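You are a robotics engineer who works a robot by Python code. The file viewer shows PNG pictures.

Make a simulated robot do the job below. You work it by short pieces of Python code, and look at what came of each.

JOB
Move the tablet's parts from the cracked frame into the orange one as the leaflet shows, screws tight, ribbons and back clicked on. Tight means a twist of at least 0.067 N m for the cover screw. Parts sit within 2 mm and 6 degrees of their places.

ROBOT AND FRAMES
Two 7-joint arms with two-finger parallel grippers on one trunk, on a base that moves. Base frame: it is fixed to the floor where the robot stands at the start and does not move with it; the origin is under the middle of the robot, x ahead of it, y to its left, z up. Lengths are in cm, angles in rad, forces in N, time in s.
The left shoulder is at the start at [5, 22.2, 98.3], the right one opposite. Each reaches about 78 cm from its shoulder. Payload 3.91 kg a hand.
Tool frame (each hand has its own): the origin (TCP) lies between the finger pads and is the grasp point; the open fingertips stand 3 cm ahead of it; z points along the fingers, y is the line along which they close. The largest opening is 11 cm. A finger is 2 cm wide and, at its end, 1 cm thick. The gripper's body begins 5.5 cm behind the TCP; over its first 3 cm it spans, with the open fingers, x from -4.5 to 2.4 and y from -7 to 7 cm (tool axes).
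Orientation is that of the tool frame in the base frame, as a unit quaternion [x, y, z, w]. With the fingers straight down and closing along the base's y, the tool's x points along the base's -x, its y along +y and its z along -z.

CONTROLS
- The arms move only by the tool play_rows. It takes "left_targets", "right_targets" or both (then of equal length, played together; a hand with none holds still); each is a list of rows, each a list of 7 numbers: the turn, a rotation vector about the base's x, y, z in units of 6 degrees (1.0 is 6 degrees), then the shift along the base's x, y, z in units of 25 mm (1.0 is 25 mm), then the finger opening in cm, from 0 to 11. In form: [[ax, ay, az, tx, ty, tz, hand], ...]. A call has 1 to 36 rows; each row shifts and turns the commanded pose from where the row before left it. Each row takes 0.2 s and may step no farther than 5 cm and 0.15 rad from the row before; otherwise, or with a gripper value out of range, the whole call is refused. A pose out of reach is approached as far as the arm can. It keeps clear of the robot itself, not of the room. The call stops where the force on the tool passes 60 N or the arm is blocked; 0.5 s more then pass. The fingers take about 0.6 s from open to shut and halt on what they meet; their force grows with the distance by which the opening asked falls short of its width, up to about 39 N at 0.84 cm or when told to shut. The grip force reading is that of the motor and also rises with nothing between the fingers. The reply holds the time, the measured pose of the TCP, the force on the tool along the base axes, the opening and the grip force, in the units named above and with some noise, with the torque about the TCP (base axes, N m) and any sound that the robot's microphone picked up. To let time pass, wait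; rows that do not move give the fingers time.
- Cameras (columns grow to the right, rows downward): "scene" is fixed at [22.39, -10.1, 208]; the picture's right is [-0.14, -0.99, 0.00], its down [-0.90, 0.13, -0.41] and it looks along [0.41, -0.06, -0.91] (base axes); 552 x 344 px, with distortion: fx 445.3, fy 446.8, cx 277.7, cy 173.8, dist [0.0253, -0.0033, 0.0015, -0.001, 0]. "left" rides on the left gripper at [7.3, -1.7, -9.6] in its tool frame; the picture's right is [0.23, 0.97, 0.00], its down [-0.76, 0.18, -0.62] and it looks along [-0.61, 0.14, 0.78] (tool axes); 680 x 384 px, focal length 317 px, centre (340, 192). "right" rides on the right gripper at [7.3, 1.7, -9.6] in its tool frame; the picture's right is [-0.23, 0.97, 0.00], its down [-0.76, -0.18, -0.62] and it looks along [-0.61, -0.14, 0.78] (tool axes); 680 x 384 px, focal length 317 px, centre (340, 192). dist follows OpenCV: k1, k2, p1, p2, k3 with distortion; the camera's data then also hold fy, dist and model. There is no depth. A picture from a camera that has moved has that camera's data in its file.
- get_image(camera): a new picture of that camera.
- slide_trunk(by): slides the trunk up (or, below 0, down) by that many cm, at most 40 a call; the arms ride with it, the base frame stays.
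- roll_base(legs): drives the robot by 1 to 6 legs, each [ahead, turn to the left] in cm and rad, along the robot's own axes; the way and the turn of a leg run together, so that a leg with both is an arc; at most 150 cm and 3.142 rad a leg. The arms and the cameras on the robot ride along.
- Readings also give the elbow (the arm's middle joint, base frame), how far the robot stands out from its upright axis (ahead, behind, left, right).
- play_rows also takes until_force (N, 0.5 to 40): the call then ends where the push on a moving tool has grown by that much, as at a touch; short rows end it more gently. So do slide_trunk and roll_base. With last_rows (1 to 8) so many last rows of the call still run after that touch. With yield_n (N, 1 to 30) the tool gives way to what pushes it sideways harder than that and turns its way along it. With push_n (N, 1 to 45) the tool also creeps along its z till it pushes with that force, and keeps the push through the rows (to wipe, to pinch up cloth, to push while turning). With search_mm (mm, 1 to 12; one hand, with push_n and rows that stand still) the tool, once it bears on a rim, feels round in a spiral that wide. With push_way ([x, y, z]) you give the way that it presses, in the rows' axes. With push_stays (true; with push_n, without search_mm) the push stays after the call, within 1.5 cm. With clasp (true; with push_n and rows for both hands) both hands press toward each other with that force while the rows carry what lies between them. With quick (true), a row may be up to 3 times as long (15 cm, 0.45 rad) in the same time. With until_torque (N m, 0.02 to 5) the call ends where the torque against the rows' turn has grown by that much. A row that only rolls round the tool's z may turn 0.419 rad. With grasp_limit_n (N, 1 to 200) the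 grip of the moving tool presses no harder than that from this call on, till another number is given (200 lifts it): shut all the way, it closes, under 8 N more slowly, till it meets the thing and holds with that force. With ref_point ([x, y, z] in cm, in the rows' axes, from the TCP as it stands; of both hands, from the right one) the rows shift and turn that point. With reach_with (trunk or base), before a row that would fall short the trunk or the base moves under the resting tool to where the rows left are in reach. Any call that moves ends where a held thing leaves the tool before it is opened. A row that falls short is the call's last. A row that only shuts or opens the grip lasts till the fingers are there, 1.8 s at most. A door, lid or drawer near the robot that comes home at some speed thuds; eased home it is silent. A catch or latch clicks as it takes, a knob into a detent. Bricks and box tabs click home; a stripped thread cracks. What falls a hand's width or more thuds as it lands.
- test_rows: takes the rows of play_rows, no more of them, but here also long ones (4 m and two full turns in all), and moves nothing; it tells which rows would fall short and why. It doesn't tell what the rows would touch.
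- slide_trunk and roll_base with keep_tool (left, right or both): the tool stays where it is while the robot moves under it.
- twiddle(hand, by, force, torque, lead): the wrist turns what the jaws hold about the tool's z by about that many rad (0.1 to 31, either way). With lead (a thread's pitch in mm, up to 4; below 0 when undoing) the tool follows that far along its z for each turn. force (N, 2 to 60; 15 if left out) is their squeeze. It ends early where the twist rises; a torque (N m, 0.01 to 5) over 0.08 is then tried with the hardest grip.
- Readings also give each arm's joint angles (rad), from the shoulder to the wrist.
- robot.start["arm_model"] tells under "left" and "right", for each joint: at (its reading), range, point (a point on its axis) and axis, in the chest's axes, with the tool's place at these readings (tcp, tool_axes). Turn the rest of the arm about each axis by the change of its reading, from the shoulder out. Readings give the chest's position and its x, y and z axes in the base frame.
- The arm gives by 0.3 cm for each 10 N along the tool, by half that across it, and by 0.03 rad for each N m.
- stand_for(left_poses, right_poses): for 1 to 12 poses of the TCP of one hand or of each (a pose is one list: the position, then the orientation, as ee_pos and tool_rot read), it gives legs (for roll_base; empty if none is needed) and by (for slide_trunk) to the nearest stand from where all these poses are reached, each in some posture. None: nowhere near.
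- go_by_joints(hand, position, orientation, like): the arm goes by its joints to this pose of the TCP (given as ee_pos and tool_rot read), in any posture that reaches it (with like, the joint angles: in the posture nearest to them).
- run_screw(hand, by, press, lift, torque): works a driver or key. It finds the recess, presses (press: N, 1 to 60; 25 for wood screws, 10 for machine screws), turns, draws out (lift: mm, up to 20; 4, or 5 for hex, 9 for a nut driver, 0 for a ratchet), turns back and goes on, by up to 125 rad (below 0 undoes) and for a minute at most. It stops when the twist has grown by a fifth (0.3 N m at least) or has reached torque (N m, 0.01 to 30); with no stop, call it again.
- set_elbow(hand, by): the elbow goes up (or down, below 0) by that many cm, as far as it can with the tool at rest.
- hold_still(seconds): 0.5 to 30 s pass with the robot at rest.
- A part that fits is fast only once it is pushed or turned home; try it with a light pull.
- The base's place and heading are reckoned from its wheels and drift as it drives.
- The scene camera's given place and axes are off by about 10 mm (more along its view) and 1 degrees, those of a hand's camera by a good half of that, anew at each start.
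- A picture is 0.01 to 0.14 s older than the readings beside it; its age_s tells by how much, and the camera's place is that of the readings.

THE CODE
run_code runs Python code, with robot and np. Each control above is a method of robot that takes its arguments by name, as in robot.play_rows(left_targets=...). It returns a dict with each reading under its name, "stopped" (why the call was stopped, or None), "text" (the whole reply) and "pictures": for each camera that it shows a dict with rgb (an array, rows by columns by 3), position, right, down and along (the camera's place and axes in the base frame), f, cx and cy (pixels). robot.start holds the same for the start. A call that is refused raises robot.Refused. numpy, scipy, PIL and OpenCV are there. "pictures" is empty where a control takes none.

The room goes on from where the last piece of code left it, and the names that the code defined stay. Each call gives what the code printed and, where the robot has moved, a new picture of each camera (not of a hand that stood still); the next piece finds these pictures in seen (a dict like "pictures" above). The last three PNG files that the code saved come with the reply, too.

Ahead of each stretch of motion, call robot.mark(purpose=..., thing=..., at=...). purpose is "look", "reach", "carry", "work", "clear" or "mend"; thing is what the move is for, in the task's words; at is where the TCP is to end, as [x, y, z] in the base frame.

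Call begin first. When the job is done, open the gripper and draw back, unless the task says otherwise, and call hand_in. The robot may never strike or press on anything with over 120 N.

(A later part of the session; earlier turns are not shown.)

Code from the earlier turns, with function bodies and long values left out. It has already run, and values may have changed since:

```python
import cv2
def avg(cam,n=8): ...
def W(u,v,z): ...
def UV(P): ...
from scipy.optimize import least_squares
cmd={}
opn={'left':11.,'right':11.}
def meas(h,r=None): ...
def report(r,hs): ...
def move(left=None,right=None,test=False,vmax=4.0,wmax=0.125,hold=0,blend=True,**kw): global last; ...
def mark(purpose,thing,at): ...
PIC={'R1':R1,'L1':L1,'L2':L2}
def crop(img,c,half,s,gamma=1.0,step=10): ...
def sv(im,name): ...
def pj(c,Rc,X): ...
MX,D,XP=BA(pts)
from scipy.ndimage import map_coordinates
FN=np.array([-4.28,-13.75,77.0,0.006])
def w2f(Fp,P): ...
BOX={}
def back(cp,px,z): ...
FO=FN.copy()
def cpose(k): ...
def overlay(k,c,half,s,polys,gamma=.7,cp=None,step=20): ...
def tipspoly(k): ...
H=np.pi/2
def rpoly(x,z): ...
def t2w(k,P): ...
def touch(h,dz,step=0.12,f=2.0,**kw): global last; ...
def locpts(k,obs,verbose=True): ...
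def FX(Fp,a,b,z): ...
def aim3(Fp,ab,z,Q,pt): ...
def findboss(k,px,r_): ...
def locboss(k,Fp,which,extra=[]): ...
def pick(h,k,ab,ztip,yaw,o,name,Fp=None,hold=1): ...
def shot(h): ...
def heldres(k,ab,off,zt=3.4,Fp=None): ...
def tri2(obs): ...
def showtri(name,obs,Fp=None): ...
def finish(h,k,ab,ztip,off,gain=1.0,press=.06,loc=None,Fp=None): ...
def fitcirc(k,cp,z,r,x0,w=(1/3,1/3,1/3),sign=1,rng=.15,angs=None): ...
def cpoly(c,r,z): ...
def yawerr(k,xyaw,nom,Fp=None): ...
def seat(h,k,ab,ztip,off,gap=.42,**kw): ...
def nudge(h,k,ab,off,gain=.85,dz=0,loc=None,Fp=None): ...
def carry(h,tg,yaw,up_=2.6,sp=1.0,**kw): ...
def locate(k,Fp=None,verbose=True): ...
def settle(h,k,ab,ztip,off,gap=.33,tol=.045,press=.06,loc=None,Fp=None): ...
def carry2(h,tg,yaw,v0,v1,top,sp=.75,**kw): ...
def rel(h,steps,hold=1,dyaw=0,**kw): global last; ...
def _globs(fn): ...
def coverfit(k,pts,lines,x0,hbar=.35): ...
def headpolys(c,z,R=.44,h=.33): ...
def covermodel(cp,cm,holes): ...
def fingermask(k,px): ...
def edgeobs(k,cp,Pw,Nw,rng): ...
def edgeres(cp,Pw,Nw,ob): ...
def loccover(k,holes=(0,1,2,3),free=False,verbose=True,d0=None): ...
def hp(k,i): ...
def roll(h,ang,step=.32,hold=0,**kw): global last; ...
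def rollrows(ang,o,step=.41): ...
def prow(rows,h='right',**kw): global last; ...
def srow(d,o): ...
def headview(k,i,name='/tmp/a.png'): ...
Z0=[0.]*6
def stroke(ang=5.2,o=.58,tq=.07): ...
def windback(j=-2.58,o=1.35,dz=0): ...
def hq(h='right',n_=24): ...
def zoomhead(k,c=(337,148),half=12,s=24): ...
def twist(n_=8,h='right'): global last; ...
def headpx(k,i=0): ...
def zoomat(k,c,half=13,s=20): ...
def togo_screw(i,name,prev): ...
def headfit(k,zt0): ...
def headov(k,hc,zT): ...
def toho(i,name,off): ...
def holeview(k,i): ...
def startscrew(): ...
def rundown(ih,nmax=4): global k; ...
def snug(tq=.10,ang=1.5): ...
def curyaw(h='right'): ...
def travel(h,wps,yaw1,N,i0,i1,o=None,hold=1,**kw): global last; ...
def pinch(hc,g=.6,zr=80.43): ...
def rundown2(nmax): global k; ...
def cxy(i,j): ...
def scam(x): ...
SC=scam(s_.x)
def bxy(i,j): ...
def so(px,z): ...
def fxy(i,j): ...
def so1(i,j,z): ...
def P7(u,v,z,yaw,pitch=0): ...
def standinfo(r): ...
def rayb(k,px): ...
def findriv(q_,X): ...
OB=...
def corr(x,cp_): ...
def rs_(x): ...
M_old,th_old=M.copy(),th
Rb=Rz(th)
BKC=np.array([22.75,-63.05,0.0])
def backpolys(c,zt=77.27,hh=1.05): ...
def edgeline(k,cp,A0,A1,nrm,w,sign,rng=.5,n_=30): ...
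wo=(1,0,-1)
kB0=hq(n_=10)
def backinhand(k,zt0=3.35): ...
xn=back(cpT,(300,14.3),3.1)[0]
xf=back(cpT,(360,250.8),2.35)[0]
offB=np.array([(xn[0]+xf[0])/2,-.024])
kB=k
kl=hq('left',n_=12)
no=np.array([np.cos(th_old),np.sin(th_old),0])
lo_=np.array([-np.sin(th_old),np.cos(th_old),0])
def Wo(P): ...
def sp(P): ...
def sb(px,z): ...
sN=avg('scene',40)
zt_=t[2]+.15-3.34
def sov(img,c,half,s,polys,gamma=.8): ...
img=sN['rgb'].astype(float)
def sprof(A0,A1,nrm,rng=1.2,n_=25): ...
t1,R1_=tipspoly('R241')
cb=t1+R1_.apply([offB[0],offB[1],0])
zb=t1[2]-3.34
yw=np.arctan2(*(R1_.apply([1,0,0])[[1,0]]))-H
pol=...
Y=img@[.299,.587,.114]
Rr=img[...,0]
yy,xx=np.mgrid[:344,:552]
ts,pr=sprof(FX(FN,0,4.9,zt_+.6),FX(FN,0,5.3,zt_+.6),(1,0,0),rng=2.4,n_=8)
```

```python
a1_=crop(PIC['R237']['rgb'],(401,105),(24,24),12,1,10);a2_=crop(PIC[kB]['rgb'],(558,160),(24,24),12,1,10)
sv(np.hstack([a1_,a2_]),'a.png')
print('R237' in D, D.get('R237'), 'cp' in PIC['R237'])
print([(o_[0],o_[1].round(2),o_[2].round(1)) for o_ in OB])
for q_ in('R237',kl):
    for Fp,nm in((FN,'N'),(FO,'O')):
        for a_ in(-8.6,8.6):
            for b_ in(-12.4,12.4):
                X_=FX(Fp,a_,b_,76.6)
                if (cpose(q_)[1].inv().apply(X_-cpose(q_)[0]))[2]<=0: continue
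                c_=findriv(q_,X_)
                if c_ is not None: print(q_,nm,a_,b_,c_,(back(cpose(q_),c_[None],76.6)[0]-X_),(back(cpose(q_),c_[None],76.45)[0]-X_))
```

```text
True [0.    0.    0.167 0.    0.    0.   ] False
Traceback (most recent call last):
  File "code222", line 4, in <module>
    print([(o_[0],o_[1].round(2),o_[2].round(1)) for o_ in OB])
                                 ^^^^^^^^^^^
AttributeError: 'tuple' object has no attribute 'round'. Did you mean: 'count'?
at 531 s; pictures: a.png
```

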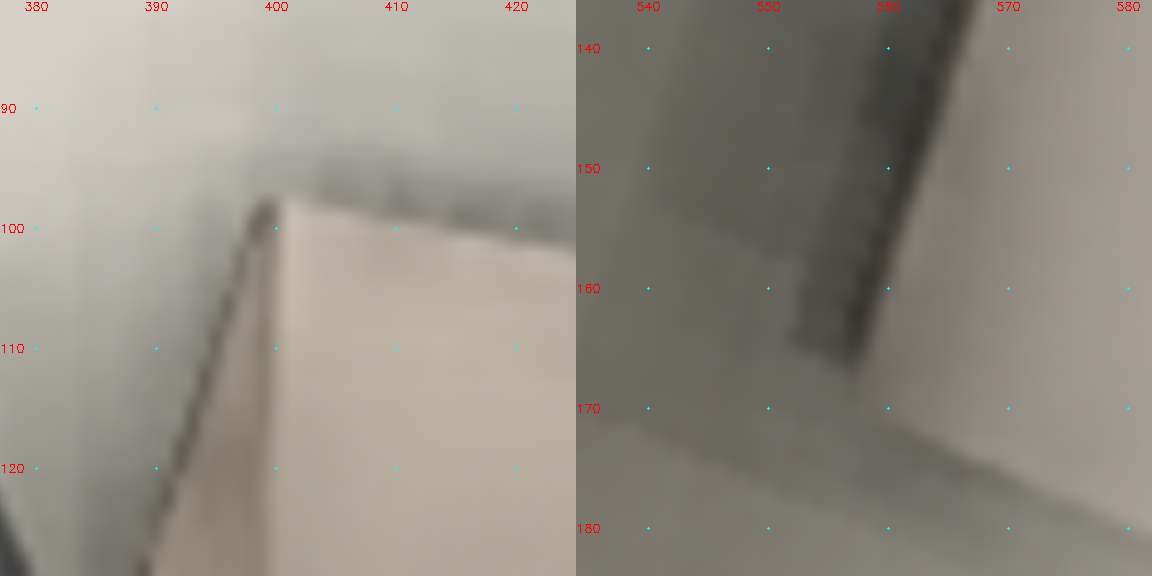

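```python
print([(o_[0],np.round(o_[1],2),np.round(o_[2],1)) for o_ in OB])
D[kB]=np.array([0,0,.167,0,0,0])
for q_ in('R237',kl):
    for Fp,nm in((FN,'N'),(FO,'O')):
        for a_ in(-8.6,8.6):
            for b_ in(-12.4,12.4):
                X_=FX(Fp,a_,b_,76.6)
                if (cpose(q_)[1].inv().apply(X_-cpose(q_)[0]))[2]<=0: continue
                c_=findriv(q_,X_)
                if c_ is not None: print(q_,nm,a_,b_,c_,(back(cpose(q_),c_[None],76.6)[0]-X_),(back(cpose(q_),c_[None],76.45)[0]-X_))
for z_ in(75.8,76.,76.2,76.4):
    A1=back(cpose('R237'),np.array([[400.,97.3]]),z_)[0];A2=back(cpose(kB),np.array([[557.5,169.7]]),z_)[0];print(z_,A1,A2,A2-A1)
print(cpose('R237')[0],cpose(kB)[0])
# older pictures that show this corner
Xc=back(cpose('R237'),np.array([[400.,97.3]]),76.)[0]
cand=[]
for q_ in PIC:
    try: cp_=cpose(q_)
    except Exception: continue
    if cp_[1].inv().apply(Xc-cp_[0])[2]<=0: continue
    px=pj(*cp_,Xc)[0]
    if 20<px[0]<660 and 20<px[1]<370 and not fingermask(q_,px[None]).any(): cand.append((q_,px.round(0),cp_[0].round(1),q_ in D))
print(len(cand));[print(c_) for c_ in cand[:60]];
```

```text
[('R237', array([  4.25, -26.16,  76.6 ]), array([358.5,  24.3])), ('R237', array([ 4.38, -1.36, 76.6 ]), array([672. ,  59.7])), ('R237', array([  2.26, -19.75,  78.45]), array([461.2,   7.2])), ('R237', array([ 2.33, -7.74, 78.45]), array([630.3,  27.7])), ('L238', array([-12.66,  26.73,  76.6 ]), array([213.7, 125.5])), ('L238', array([ 4.53, 26.64, 76.6 ]), array([32.2, 26.8])), ('L238', array([-1.84, 20.28, 77.85]), array([112.8,   8.8]))]
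R237 N 8.6 -12.4 [358.672  24.269] [-0.042 -0.037  0.   ] [-0.015 -0.025 -0.15 ]
L243 O -8.6 12.4 [213.407 125.926] [-0.067  0.023  0.   ] [-0.055  0.122 -0.15 ]
L243 O 8.6 12.4 [31.769 27.269] [-0.087 -0.091  0.   ] [ 0.005  0.007 -0.15 ]
75.8 [  9.683 -21.823  75.8  ] [  9.617 -22.624  75.8  ] [-0.065 -0.801  0.   ]
76.0 [  9.606 -21.872  76.   ] [  9.489 -22.446  76.   ] [-0.117 -0.575  0.   ]
76.2 [  9.529 -21.92   76.2  ] [  9.361 -22.269  76.2  ] [-0.169 -0.349  0.   ]
76.4 [  9.453 -21.968  76.4  ] [  9.232 -22.091  76.4  ] [-0.221 -0.123  0.   ]
[ -0.478 -28.219 102.349] [-2.312 -6.113 94.388]
Traceback (most recent call last):
  File "code223", line 22, in <module>
    if 20<px[0]<660 and 20<px[1]<370 and not fingermask(q_,px[None]).any(): cand.append((q_,px.round(0),cp_[0].round(1),q_ in D))
                                             ~~~~~~~~~~^^^^^^^^^^^^^
  File "code147", line 23, in fingermask
    p=PIC[k];cp=toolcp(p['hand']);o=p['open']/2;m=np.zeros((384,680),np.uint8)
                                    ~^^^^^^^^
KeyError: 'open'
at 531 s; pictures: none, as the robot has not moved
```

```python
cand=[]
for q_ in PIC:
    try:
        cp_=cpose(q_)
        if cp_[1].inv().apply(Xc-cp_[0])[2]<=0: continue
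        px=pj(*cp_,Xc)[0]
        if 20<px[0]<660 and 20<px[1]<370 and ('open' not in PIC[q_] or not fingermask(q_,px[None]).any()): cand.append((q_,px.round(0),cp_[0].round(1),q_ in D))
    except Exception as e_: continue
print(len(cand));[print(c_) for c_ in cand[:90]];
```

```text
50
('R1', array([365., 152.]), array([-11.9, -20.4, 110.6]), True)
('R3', array([325., 254.]), array([-16. , -14.3,  98.5]), True)
('R11', array([515.,  50.]), array([  3. , -16.2,  90.5]), True)
('R12', array([519.,  54.]), array([  3. , -16.4,  90.1]), True)
('R14', array([511.,  48.]), array([  3. , -16.4,  91. ]), True)
('R15', array([517.,  54.]), array([  2.9, -16.3,  90.4]), True)
('R16', array([517.,  55.]), array([  2.9, -16.2,  90.4]), True)
('R19', array([499.,  94.]), array([  3.1, -14.1,  91.3]), True)
('R20', array([511.,  94.]), array([  2.9, -14.3,  90.6]), True)
('R21', array([511.,  95.]), array([  2.9, -14.3,  90.6]), True)
('R22', array([510., 101.]), array([  2.9, -14. ,  90.5]), True)
('R23', array([510.,  99.]), array([  2.9, -14.1,  90.5]), True)
('R24', array([508.,  91.]), array([  3. , -12.6,  89.8]), True)
('R25', array([513.,  97.]), array([  2.9, -12.6,  89.4]), True)
('R26', array([514.,  98.]), array([  2.9, -12.6,  89.3]), True)
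('R113', array([618.,  25.]), array([ -1.3, -16.3,  90.8]), True)
('R114', array([625.,  29.]), array([ -1.2, -16.3,  90.2]), True)
('R115', array([631.,  32.]), array([ -1.2, -16.2,  89.9]), True)
('R116', array([631.,  32.]), array([ -1.2, -16.2,  89.9]), True)
('R146', array([507., 205.]), array([ 2.3, -6.4, 91.1]), True)
('R147', array([511., 214.]), array([ 2.3, -6.4, 90.3]), True)
('R148', array([516., 221.]), array([ 2.4, -6.4, 89.8]), True)
('R149', array([516., 221.]), array([ 2.4, -6.4, 89.8]), True)
('R153', array([559., 144.]), array([ -0.1, -10.3,  91.1]), True)
('R154', array([566., 151.]), array([ -0.1, -10.3,  90.4]), True)
('R155', array([568., 153.]), array([ -0.1, -10.2,  90.3]), True)
('R156', array([568., 153.]), array([ -0.1, -10.2,  90.3]), True)
('R180', array([483., 128.]), array([  3.9, -12.6,  91. ]), True)
('R181', array([187., 118.]), array([  0.4, -26.9,  91. ]), True)
('R185', array([185., 118.]), array([  0.6, -26.8,  91. ]), True)
('R189', array([431., 201.]), array([ -0.9, -13.2,  91. ]), True)
('R190', array([433., 198.]), array([ -0.8, -13.2,  91.1]), False)
('R191', array([490., 110.]), array([  4.9, -13.1,  91.1]), False)
('R198', array([142., 248.]), array([-9.4, -8.3, 92. ]), True)
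('R199', array([135., 251.]), array([-9.5, -8. , 91.7]), True)
('R200', array([136., 252.]), array([-9.5, -8.1, 91.6]), True)
('R201', array([135., 253.]), array([-9.5, -8. , 91.5]), True)
('R202', array([133., 257.]), array([-9.5, -8.1, 91.1]), True)
('R215', array([122., 208.]), array([-5.2, -8. , 91.9]), True)
('R216', array([117., 210.]), array([-5.2, -7.9, 91.6]), True)
('R217', array([118., 209.]), array([-5. , -8. , 91.6]), True)
('R218', array([114., 215.]), array([-5.1, -8. , 91.1]), True)
('R229', array([232., 243.]), array([ -8.6, -23.3,  91. ]), False)
('R230', array([233., 244.]), array([ -8.6, -23.3,  91. ]), False)
('R231', array([230., 242.]), array([ -8.6, -23.3,  91. ]), False)
('R232', array([232., 241.]), array([ -8.5, -23.4,  91.1]), False)
('R235', array([337., 225.]), array([ -4.8, -17.7,  91.2]), False)
('R236', array([337., 143.]), array([ -4.8, -17.6, 102.2]), True)
('R237', array([400.,  97.]), array([ -0.5, -28.2, 102.3]), True)
('R242', array([561., 163.]), array([-2.3, -6.1, 94.4]), True)
at 531 s; pictures: none, as the robot has not moved
```

```python
ks_=['R146','R153','R189','R181','R198','R215','R19','R3']
tiles=[]
for q_ in ks_:
    px=pj(*cpose(q_),Xc)[0].round();im=crop(PIC[q_]['rgb'],px,(17,17),10,1,10);cv2.putText(im,q_,(250,330),0,.6,(255,255,0),2);tiles.append(im)
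sv(np.vstack([np.hstack(tiles[:4]),np.hstack(tiles[4:])]),'a.png')
```

```text
at 531 s; pictures: a.png
```

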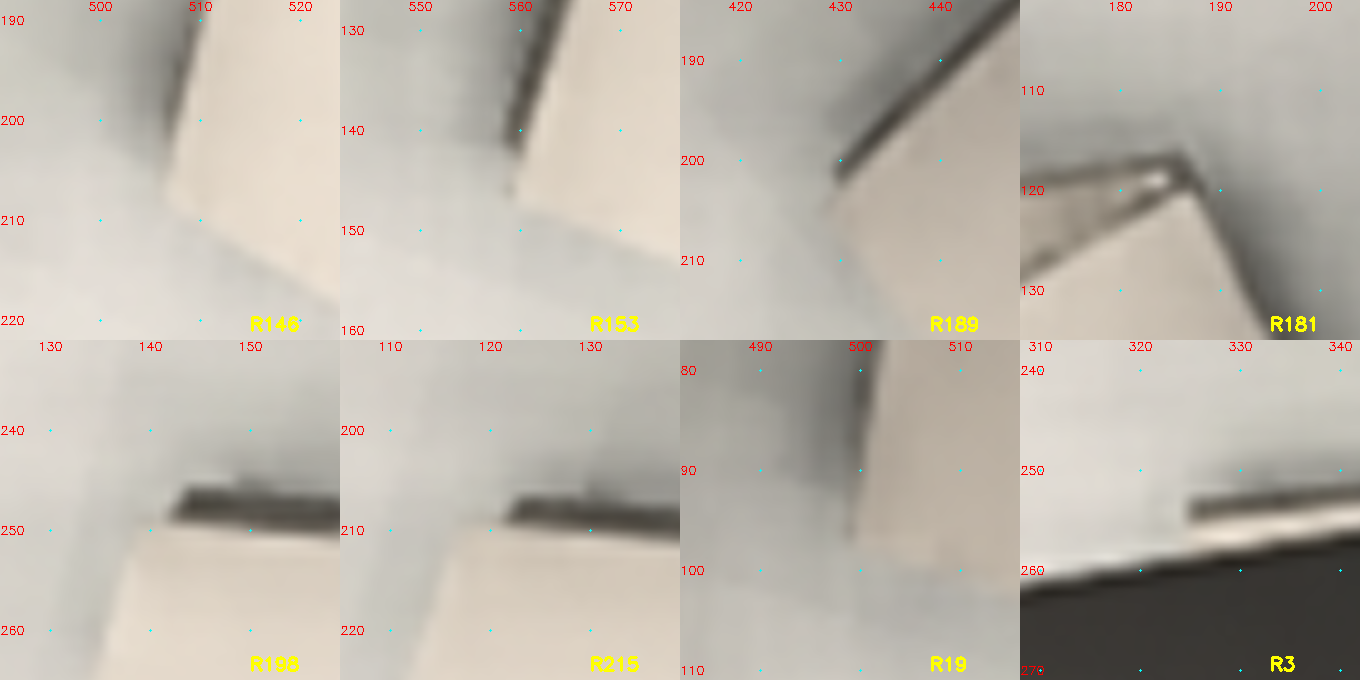

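```python
obsC={'R146':(505.9,208.1),'R153':(559.0,147.3),'R189':(427.7,204.8),'R181':(187.3,119.9),'R198':(138.7,249.2),'R215':(117.4,209.2),'R19':(498.9,97.2),'R237':(400.,97.3)}
s2=least_squares(lambda X:np.concatenate([pj(*cpose(q_),X)[0]-np.array(v_) for q_,v_ in obsC.items()]),Xc)
XC=s2.x;print(XC,s2.fun.round(1).reshape(-1,2))
A2=back(cpose(kB),np.array([[557.5,169.7]]),XC[2])[0];print('seen now',A2,'-> hand really off by',XC-A2)
for q_ in obsC: print(q_,back(cpose(q_),np.array([obsC[q_]]),XC[2])[0]-XC)
# foot edge line and side edge of the sign now and in R146/R153
def signedges(q_):
    cp_=cpose(q_);E_=edgeline(q_,cp_,XC+[0,1,0],XC+[0,12,0],(-1,0,0),(1,1,1),1,rng=.6);P_=back(cp_,E_,XC[2]);return len(E_),np.polyfit(P_[:,1]-XC[1],P_[:,0],1)
for q_ in('R146','R153','R198','R215','R237',kB):
    try: print(q_,signedges(q_))
    except Exception as e_: print(q_,e_)
```

```text
[  9.458 -21.911  76.286] [[ 0.3  0.5]
 [-0.4  0.9]
 [ 2.1 -0.7]
 [-0.1 -0.8]
 [ 0.5  0.4]
 [ 0.5 -0.2]
 [-0.6  0.6]
 [ 0.4 -0.4]]
seen now [  9.306 -22.192  76.286] -> hand really off by [0.152 0.281 0.   ]
R146 [-0.02   0.052  0.   ]
R153 [0.011 0.055 0.   ]
R189 [-0.086 -0.1    0.   ]
R181 [0.018 0.039 0.   ]
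R198 [-0.042 -0.025  0.   ]
R215 [ 0.022 -0.038  0.   ]
R19 [0.027 0.024 0.   ]
R237 [ 0.039 -0.029  0.   ]
R146 (25, array([-0.049,  9.868]))
R153 (16, array([0.086, 9.43 ]))
code210:13: RuntimeWarning: invalid value encountered in scalar divide
  ic=(m[lo:hi+1]*np.arange(lo,hi+1)).sum()/m[lo:hi+1].sum();out.append([np.interp(ic,range(41),px[:,0]),np.interp(ic,range(41),px[:,1])])
R198 SVD did not converge in Linear Least Squares
R215 (17, array([-0.052,  9.892]))
R237 SVD did not converge in Linear Least Squares
R242 (21, array([0.056, 9.396]))
at 531 s; pictures: none, as the robot has not moved
```

```python
def winpos(zt,n_=30,c0=None):
    global sN,img
    sN=avg('scene',n_);img=sN['rgb'].astype(float);G=img[...,0]
    c_=sp(FX(FN,5.6,7.7,zt))[0] if c0 is None else np.array(c0)
    for it in range(5):
        rr=np.hypot(xx-c_[0],yy-c_[1]);ring=(rr>4)&(rr<5)&(xx<278)&(img[...,0]>img[...,2]*2)
        A_=np.c_[np.ones(ring.sum()),xx[ring]-c_[0],yy[ring]-c_[1]];co=np.linalg.lstsq(A_,G[ring],rcond=None)[0]
        bg=co[0]+co[1]*(xx-c_[0])+co[2]*(yy-c_[1]);w_=np.clip(1-G/bg,0,.45)*(rr<4.2)
        c_=np.array([(w_*xx).sum(),(w_*yy).sum()])/w_.sum()
    P_=w2f(FN,sb(c_,zt+.05))[0];print('window px',c_,'frame',P_[:2],'minus gold',P_[:2]-[5.494,7.597]);return P_
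mark('carry','orange back',cmd['right'][0]+Rb.apply([-.2,-.15,-2.9]))
rel('right',[(-.12,-.09,-.8),(-.06,-.04,-.75)],hold=2)
k=hq(n_=10);D[k]=np.array([0,0,.167,0,0,0]);t,Rt=tipspoly(k);print(k,t);zt_=t[2]-3.34
winpos(zt_)
px=pj(*cpose(k),XC+[-.15,-.28,0])[0].round();print(px)
pol=[(rpoly(np.array([FN[0],FN[1],FN[3],16,24]),zt_),(0,255,0))]
sv(sov(sN['rgb'],(262,188),(40,38),13,pol),'a.png')
sv(crop(PIC[k]['rgb'],px,(24,24),12,1,10),'b.png')
```

```text
t=531.5 stop=None
 right uvz=[ -4.306 -13.273  83.22 ] err=[ 0.123 -0.068  0.07 ] rerr=[-0.     0.003  0.001] F=[ 0.6  1.1 -1.5] T=[-0.02  0.04  0.01] op=2.31 g=38.5 j=[ 1.27  0.38 -1.44  1.94 -1.83  1.69  0.35]
  >> right joints allow a turn about the tool's z of: [2.793, -3.316]
R244 [ -4.342 -13.25   83.391]
window px [273.701 171.2  ] frame [5.577 7.702] minus gold [0.083 0.105]
[572. 181.]
at 532 s; pictures: scene, right, a.png, b.png
```

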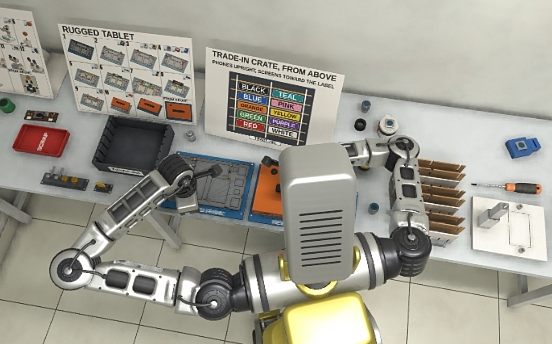

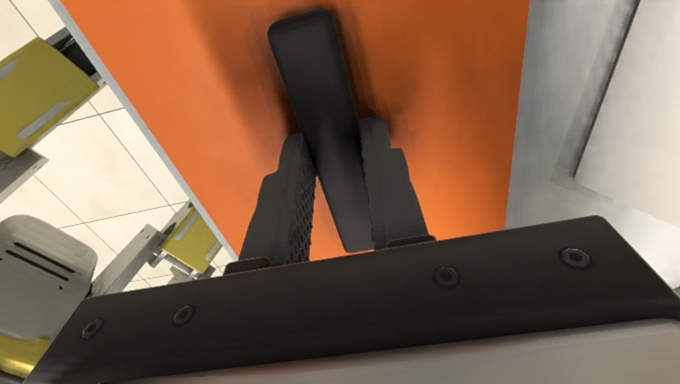

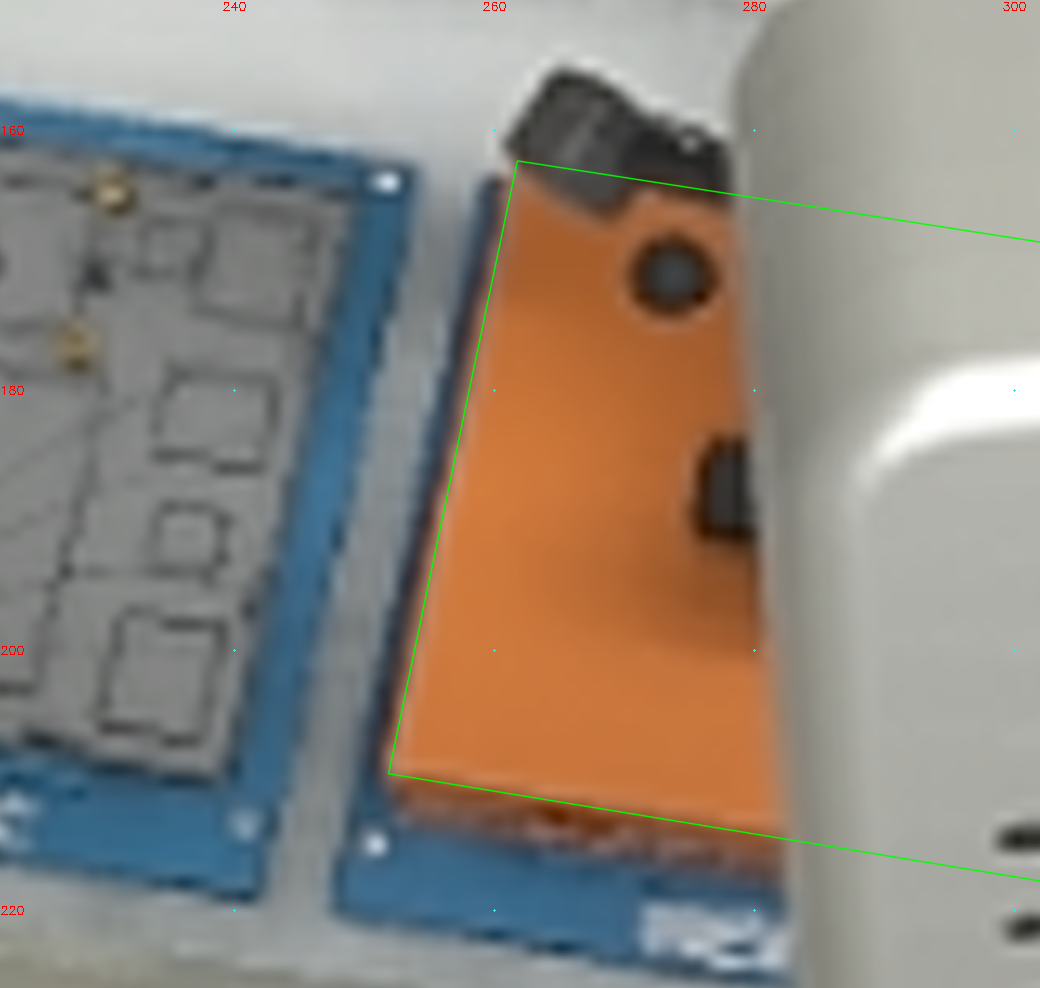

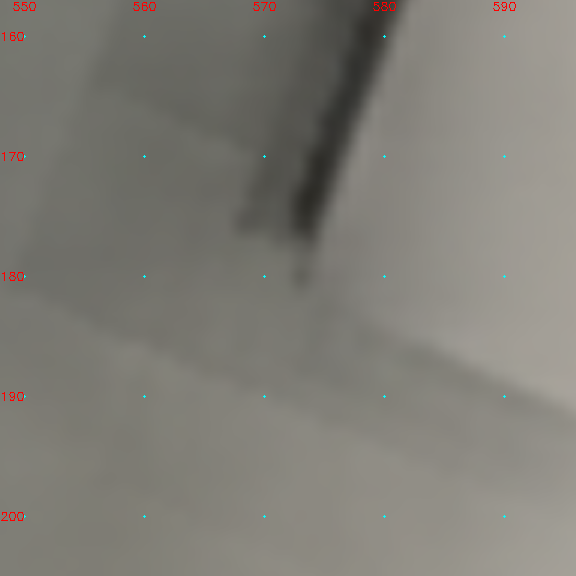

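```python
rows=[srow((0,-.05,-.3),opn['right'])]+[srow((0,0,-.25),opn['right'])]+[srow((0,0,-.12),opn['right'])]*11
p_,q_=cmd['right']
r=robot.play_rows(right_targets=rows,until_force=4);last=r
cmd['right']=(np.array([*(p_+Rb.apply([0,-.05,0]))[:2],meas('right')[0][2]]),q_);report(r,['right'])
k=hq(n_=10);D[k]=np.array([0,0,.167,0,0,0]);t,Rt=tipspoly(k);print(k,t);print(backinhand(k));zt_=t[2]-3.34
winpos(zt_)
pol=[(rpoly(np.array([FN[0],FN[1],FN[3],16,24]),zt_),(0,255,0))]
sv(sov(sN['rgb'],(262,188),(40,38),13,pol),'a.png')
```

```text
t=534.1 stop=stopped in row 10 (right hand): the force on the tool changed by as much as was asked; the commanded pose now lies on the row's line, as far along as the tool got
 right uvz=[ -4.473 -13.241  82.02 ] err=[-0.044  0.014  0.   ] rerr=[-0.     0.003  0.001] F=[-2.2  1.7 -4.5] T=[ 0.06 -0.06  0.02] op=2.31 g=38.1 j=[ 1.25  0.38 -1.46  1.94 -1.85  1.67  0.35]
  >> right joints allow a turn about the tool's z of: [2.793, -3.316]
  >> heard: snap
  >> stopped in row 10 (right hand): the force on the tool changed by as much as was asked; the commanded pose now lies on the row's line, as far along as the tool got
R245 [ -4.519 -13.241  82.156]
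R245 27 24 z 3.331 y mid -0.024 slopes -0.0046 -0.0054
(np.float64(3.3310646596080193), np.float64(-0.024149747881348826), np.float64(-0.004983452998134725), np.float64(-0.0007956062515909147))
window px [273.88  173.056] frame [5.492 7.655] minus gold [-0.002  0.058]
at 534 s; pictures: scene, right, a.png
```

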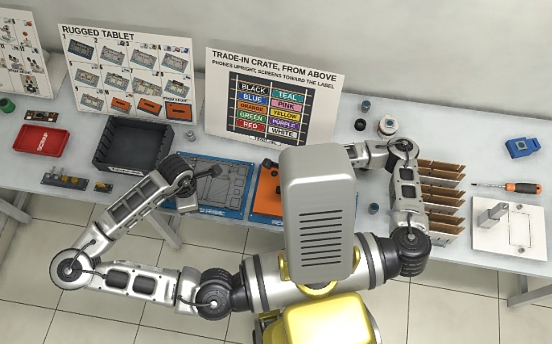

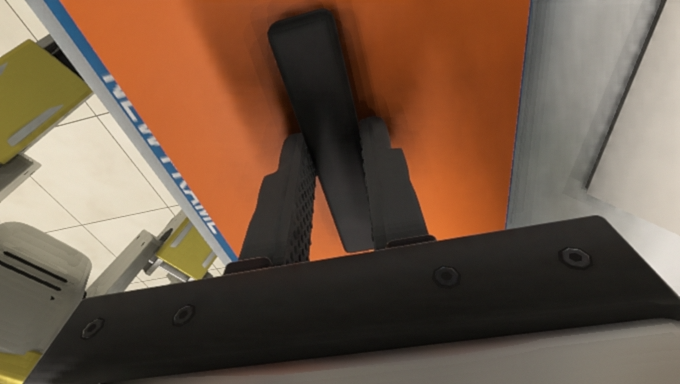

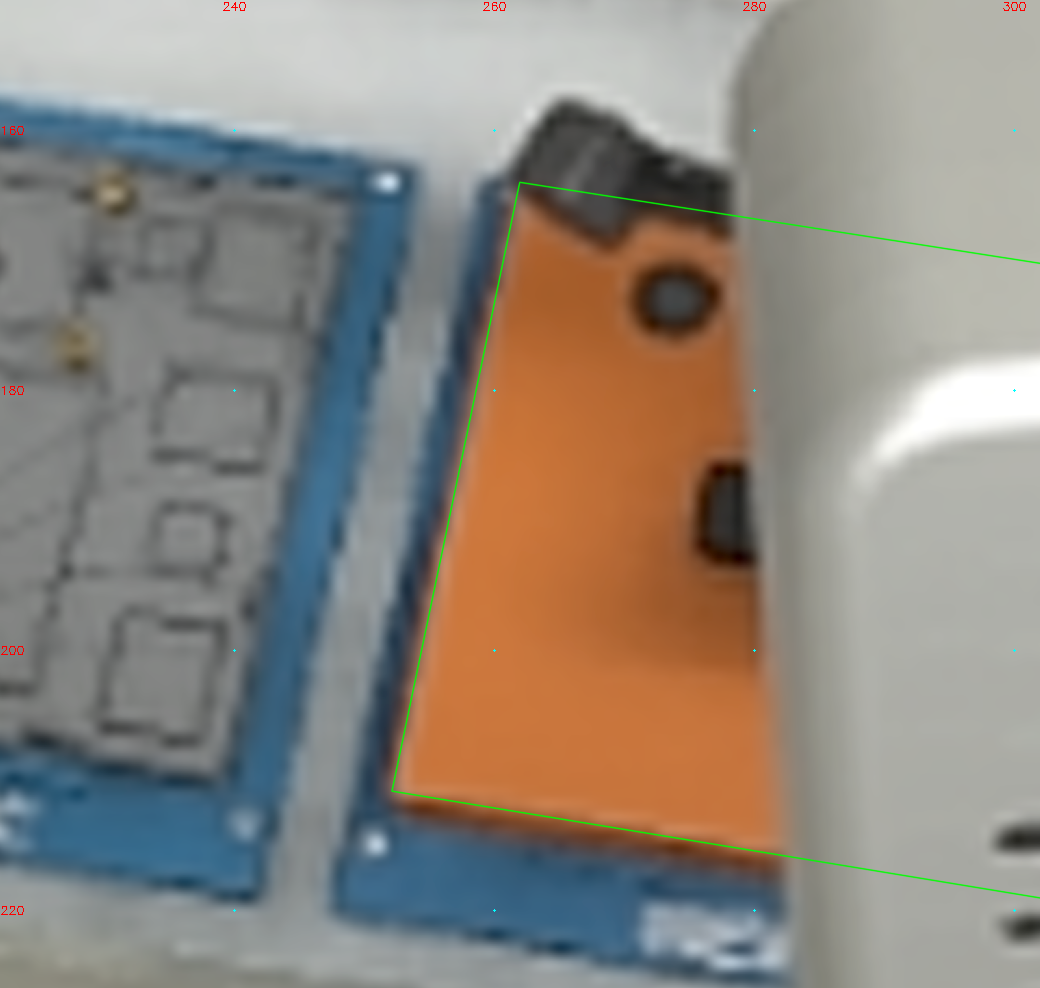

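```python
mark('work','orange back',cmd['right'][0]-[0,0,.4])
r=touch('right',1.1,step=.14,f=24)
k=hq(n_=10);D[k]=np.array([0,0,.167,0,0,0]);t,Rt=tipspoly(k);print(k,t);zz=backinhand(k);zt_=t[2]-zz[0];print(zt_)
winpos(78.75)
pol=[(rpoly(np.array([FN[0],FN[1],FN[3],16,24]),78.75),(0,255,0))]
sv(sov(sN['rgb'],(262,188),(40,38),13,pol),'a.png')
```

```text
t=536.4 stop=stopped in row 8 (right hand): the force on the tool changed by as much as was asked; the commanded pose now lies on the row's line, as far along as the tool got
 right uvz=[ -4.473 -13.241  82.02 ] err=[-0.044  0.014  1.1  ] rerr=[-0.     0.003  0.003] F=[-3.9 -0.6 -1.1] T=[-0.   -0.05  0.05] op=2.31 g=38.7 j=[ 1.25  0.38 -1.45  1.94 -1.85  1.67  0.34]
  >> right joints allow a turn about the tool's z of: [2.793, -3.316]
  >> stopped in row 8 (right hand): the force on the tool changed by as much as was asked; the commanded pose now lies on the row's line, as far along as the tool got
R246 [ -4.519 -13.238  82.156]
R246 27 24 z 3.331 y mid -0.025 slopes -0.0041 -0.0051
78.8252662185619
window px [273.883 173.05 ] frame [5.523 7.661] minus gold [0.029 0.064]
at 536 s; pictures: scene, a.png
```

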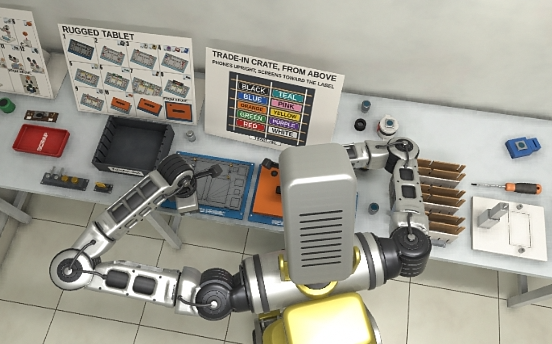

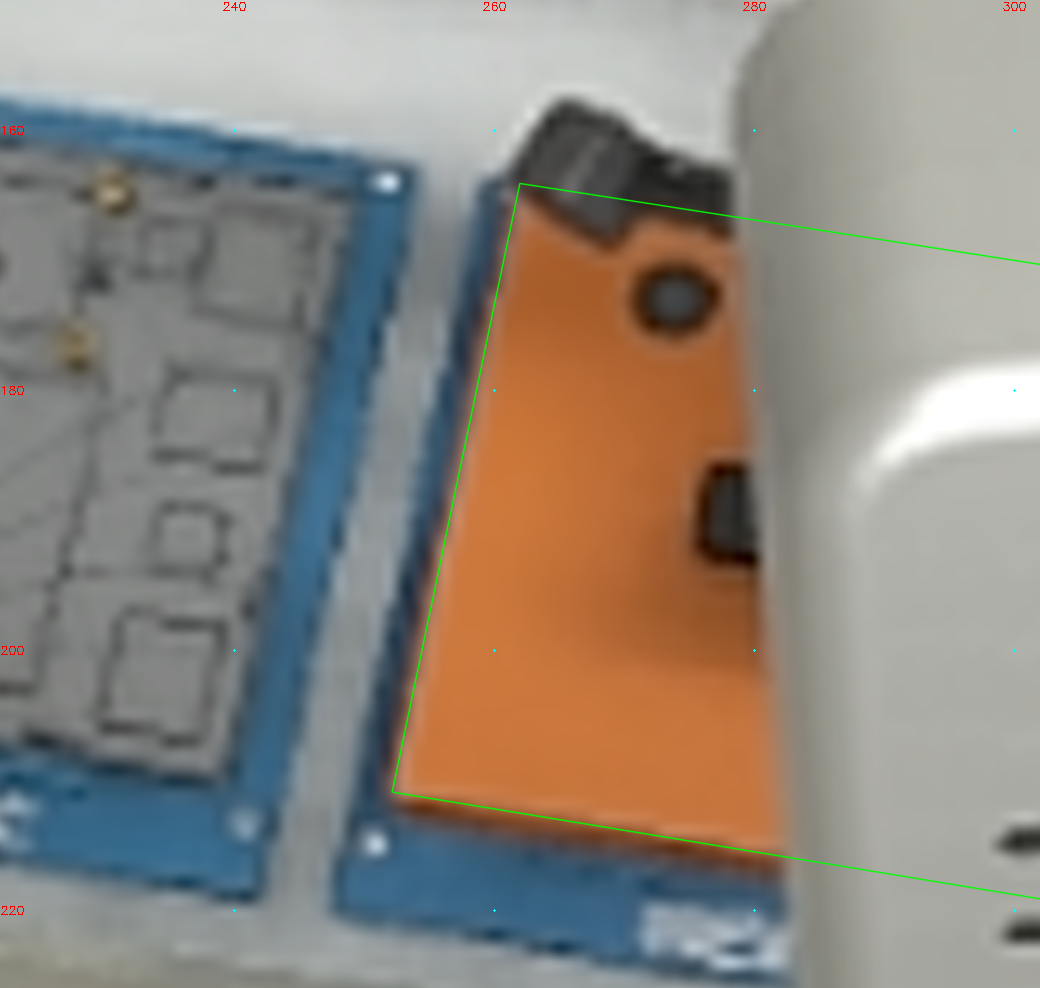

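```python
mark('work','orange back',cmd['right'][0]+[0,0,.15])
rows=[srow((0,0,.07),opn['right'])]*3+[Z0+[opn['right']]]*3
r=robot.play_rows(right_targets=rows);last=r
cmd['right']=(cmd['right'][0]+[0,0,.21],cmd['right'][1]);report(r,['right'])
winpos(78.75)
```

```text
t=537.6 stop=None
 right uvz=[ -4.473 -13.241  82.02 ] err=[-0.044  0.014 -0.21 ] rerr=[-0.     0.003  0.003] F=[-2.5 -0.9 -5.2] T=[ 0.08 -0.07  0.01] op=2.31 g=38.5 j=[ 1.25  0.38 -1.46  1.94 -1.85  1.67  0.34]
  >> right joints allow a turn about the tool's z of: [2.793, -3.316]
window px [273.878 173.051] frame [5.523 7.663] minus gold [0.029 0.066]
at 538 s; pictures: scene
```

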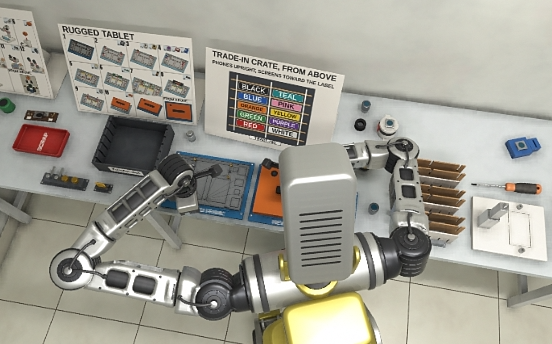

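```python
p0=cmd['right'][0].copy();up_=W(-8,-12,100)
wps=[(p0+[0,0,1.6],None,5.,.9),(W(-5,-13,89),None,None,2.6),(up_,None,None,3.)]
move(right=wps,test=True)
mark('clear','orange back',up_)
rows=[srow((0,0,-.15),4.2),Z0+[4.6],Z0+[5.]]
r=robot.play_rows(right_targets=rows);last=r;opn['right']=5.;cmd['right']=(p0-[0,0,.15],cmd['right'][1]);report(r,['right'])
if r['right_opening']>3.8 and not r['stopped']:
    move(right=wps,hold=1)
k=hq(n_=10);sv(cv2.resize(PIC[k]['rgb'].astype(np.uint8),None,fx=2,fy=2,interpolation=cv2.INTER_CUBIC),'a.png')
winpos(78.75)
sv(cv2.resize(sN['rgb'],None,fx=2.6,fy=2.6,interpolation=cv2.INTER_CUBIC),'b.png')
sv(cv2.resize(robot.start['pictures']['scene']['rgb'],None,fx=2.6,fy=2.6,interpolation=cv2.INTER_CUBIC),'c.png')
```

```text
9 every row is in reach
t=538.5 stop=None
 right uvz=[ -4.361 -13.364  81.94 ] err=[ 0.067 -0.108 -0.14 ] rerr=[0.    0.    0.001] F=[-0.1  0.6  0.1] T=[-0.02 -0.05  0.01] op=5.01 g=0.1 j=[ 1.25  0.38 -1.46  1.94 -1.86  1.67  0.34]
  >> right joints allow a turn about the tool's z of: [2.793, -3.316]
t=540.7 stop=None
 right uvz=[ -7.797 -12.15  100.05 ] err=[ 0.203 -0.15   0.05 ] rerr=[-0.002  0.001  0.001] F=[0.7 0.9 0. ] T=[-0.03 -0.01 -0.01] op=5.01 g=0.0 j=[ 1.76  0.29 -1.37  1.92 -1.31  1.74  0.5 ]
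  >> right joints allow a turn about the tool's z of: [3.491, -3.491]
window px [273.702 172.935] frame [5.553 7.725] minus gold [0.059 0.128]
at 541 s; pictures: scene, right, a.png, b.png, c.png
```

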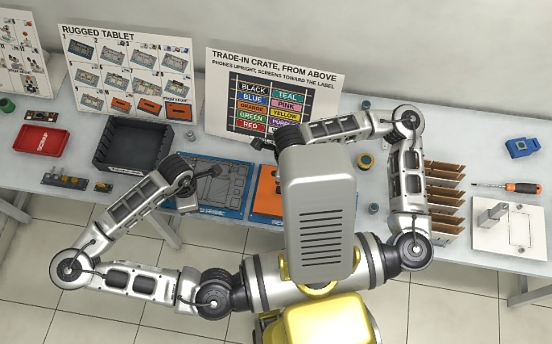

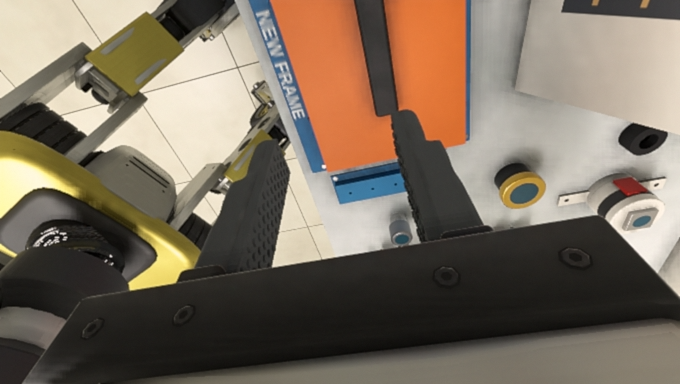

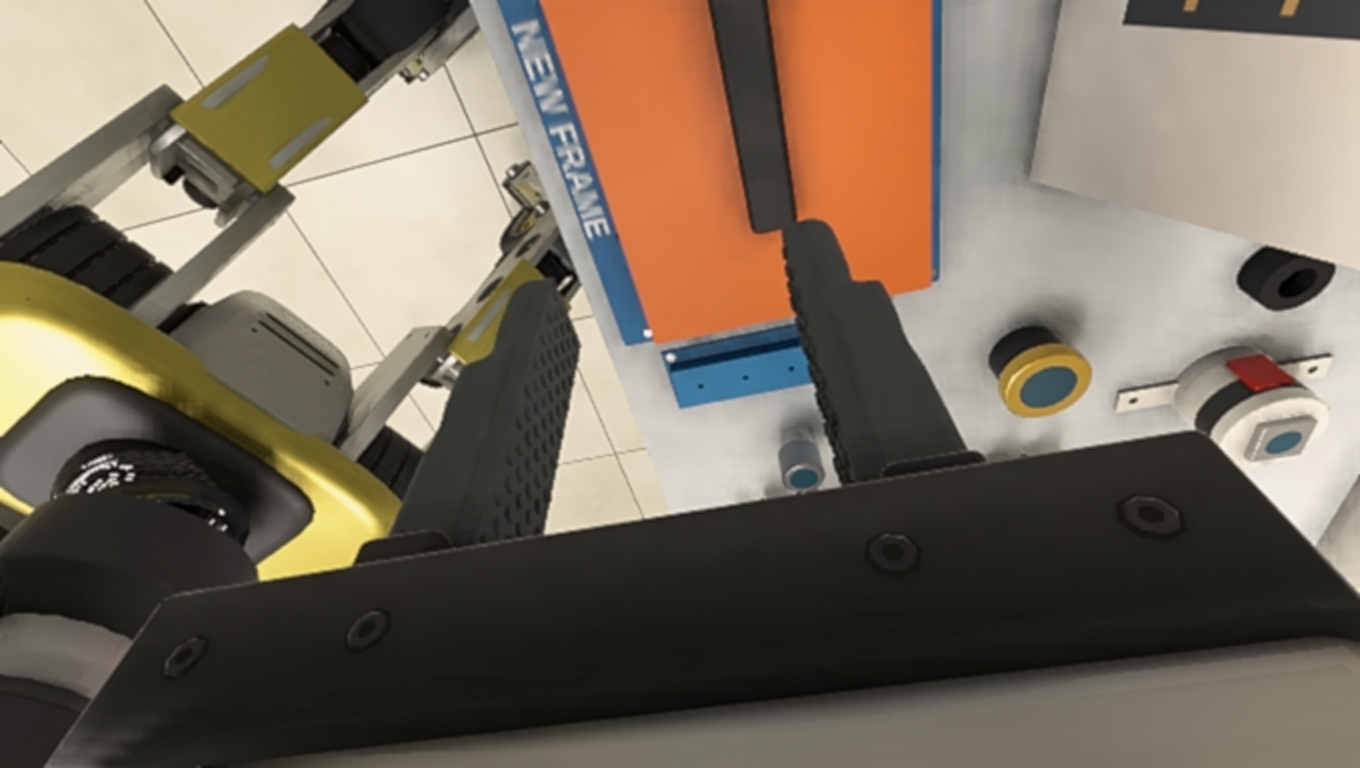

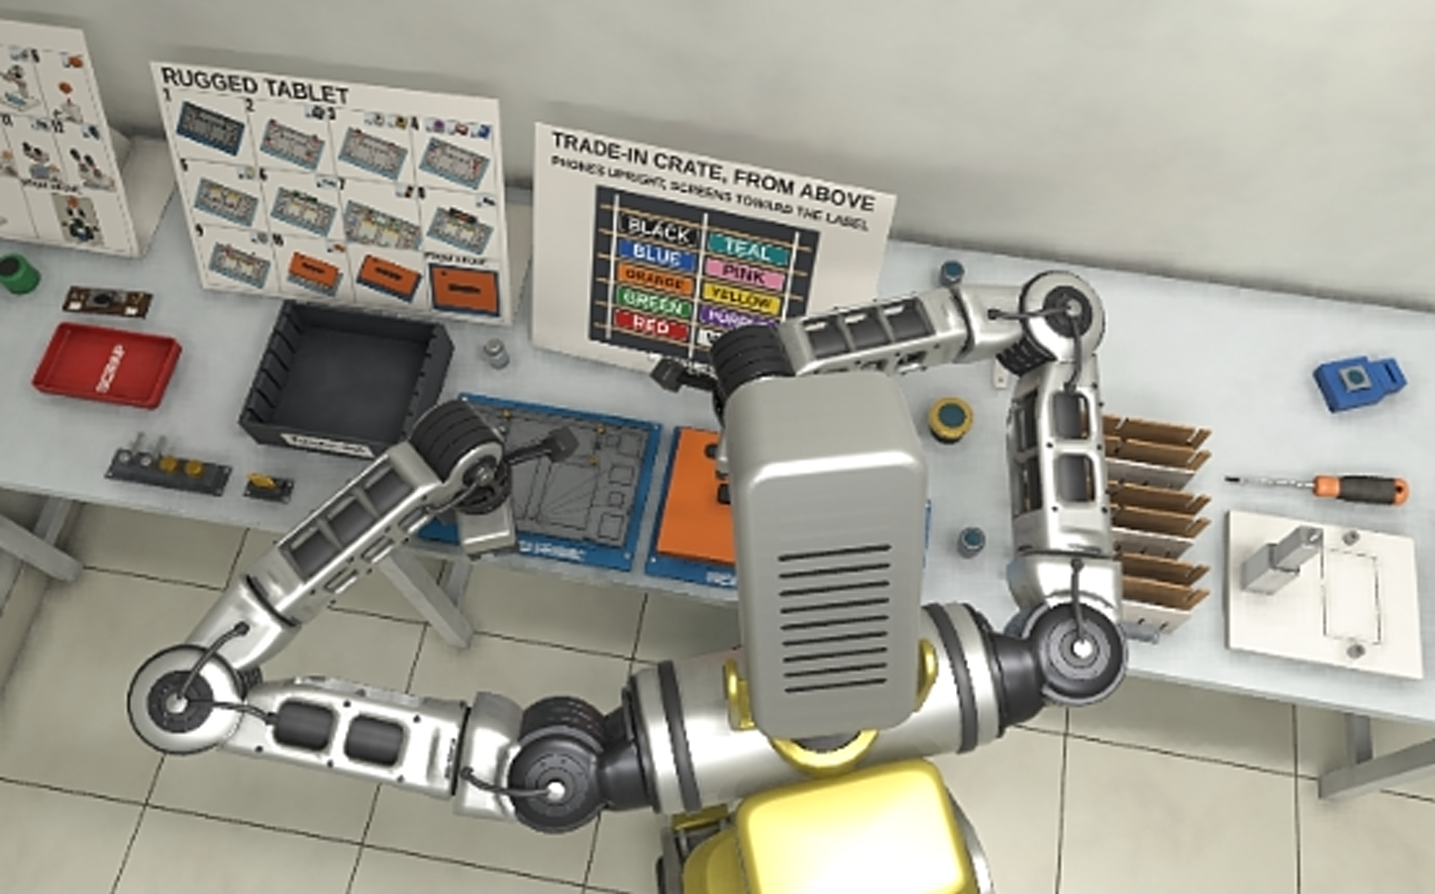

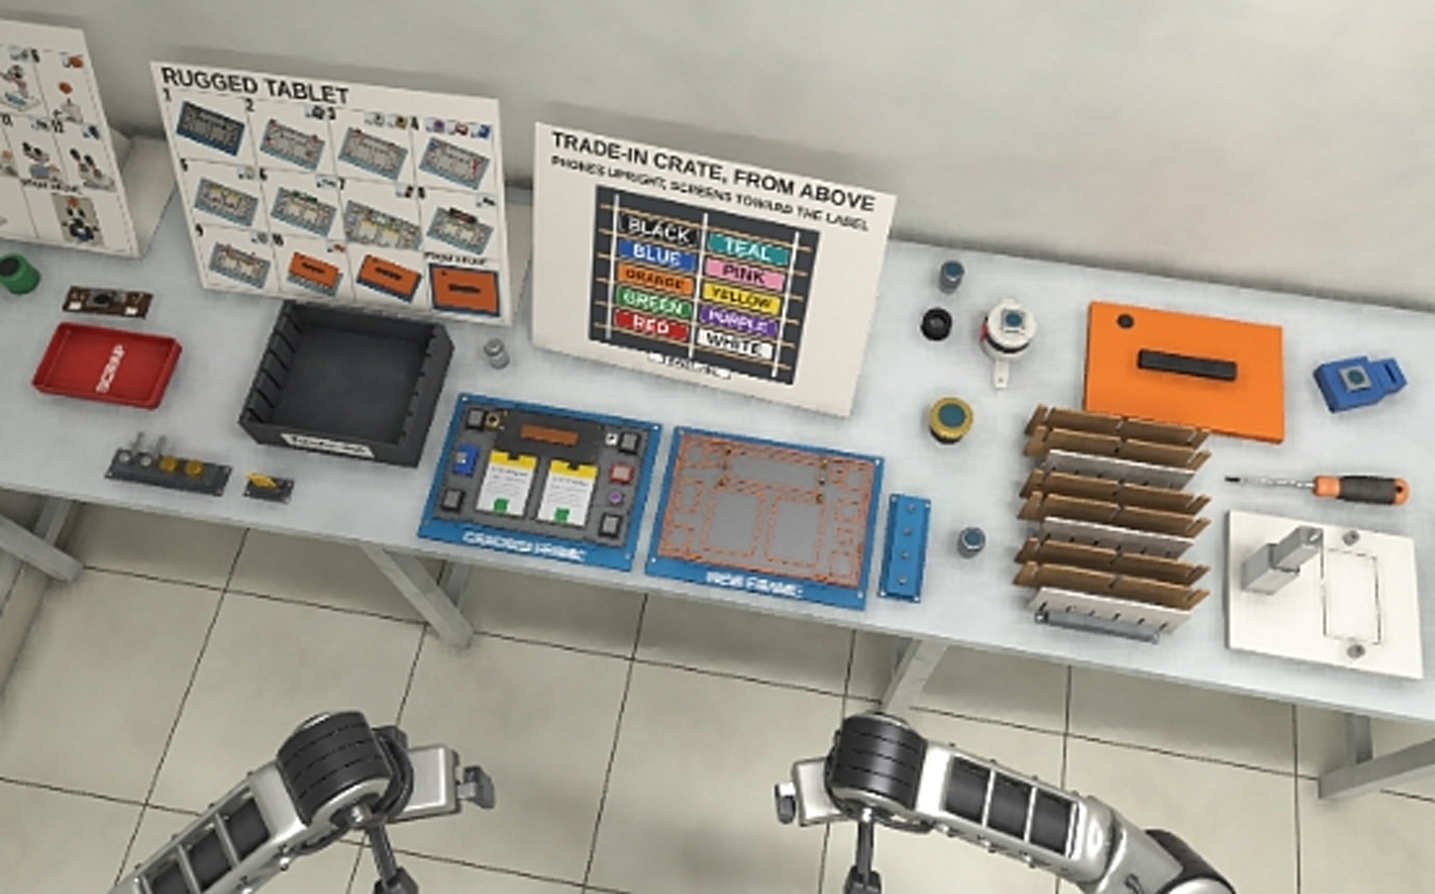

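```python
D[k]=np.array([0,0,.167,0,0,0])
obs_=[]
for a_ in(-8.6,8.6):
    X_=FX(FN,a_,-12.4,76.6);c_=findriv(k,X_);print(a_,c_,pj(*cpose(k),X_))
    if c_ is not None: obs_.append((X_,c_))
obs_.append((XC,np.array([515.5,89.])))
locpts(k,obs_)
pol=[(rpoly(np.array([FN[0],FN[1],FN[3],16,24]),78.8),(0,255,0))]+[(o_[0][None],(255,0,0)) for o_ in obs_]
sv(overlay(k,(395,100),(135,100),5,pol,gamma=1,step=40),'a.png')
sv(np.hstack([crop(sN['rgb'],(262,188),(30,38),9,.8,20),crop(sN['rgb'],(170,106),(30,38),9,1,200)]),'b.png')
```

```text
-8.6 None [[325.717 163.584]]
8.6 [470.2  134.36] [[466.761 133.062]]
R247 res px [-1.9  0.6  1.5 -0.6] d [-0.102  0.151  0.049  0.002  0.    -0.001] 
  tcp [ -7.923 -11.966 100.142] minus cmd [0.077 0.034 0.142]
at 541 s; pictures: a.png, b.png
```

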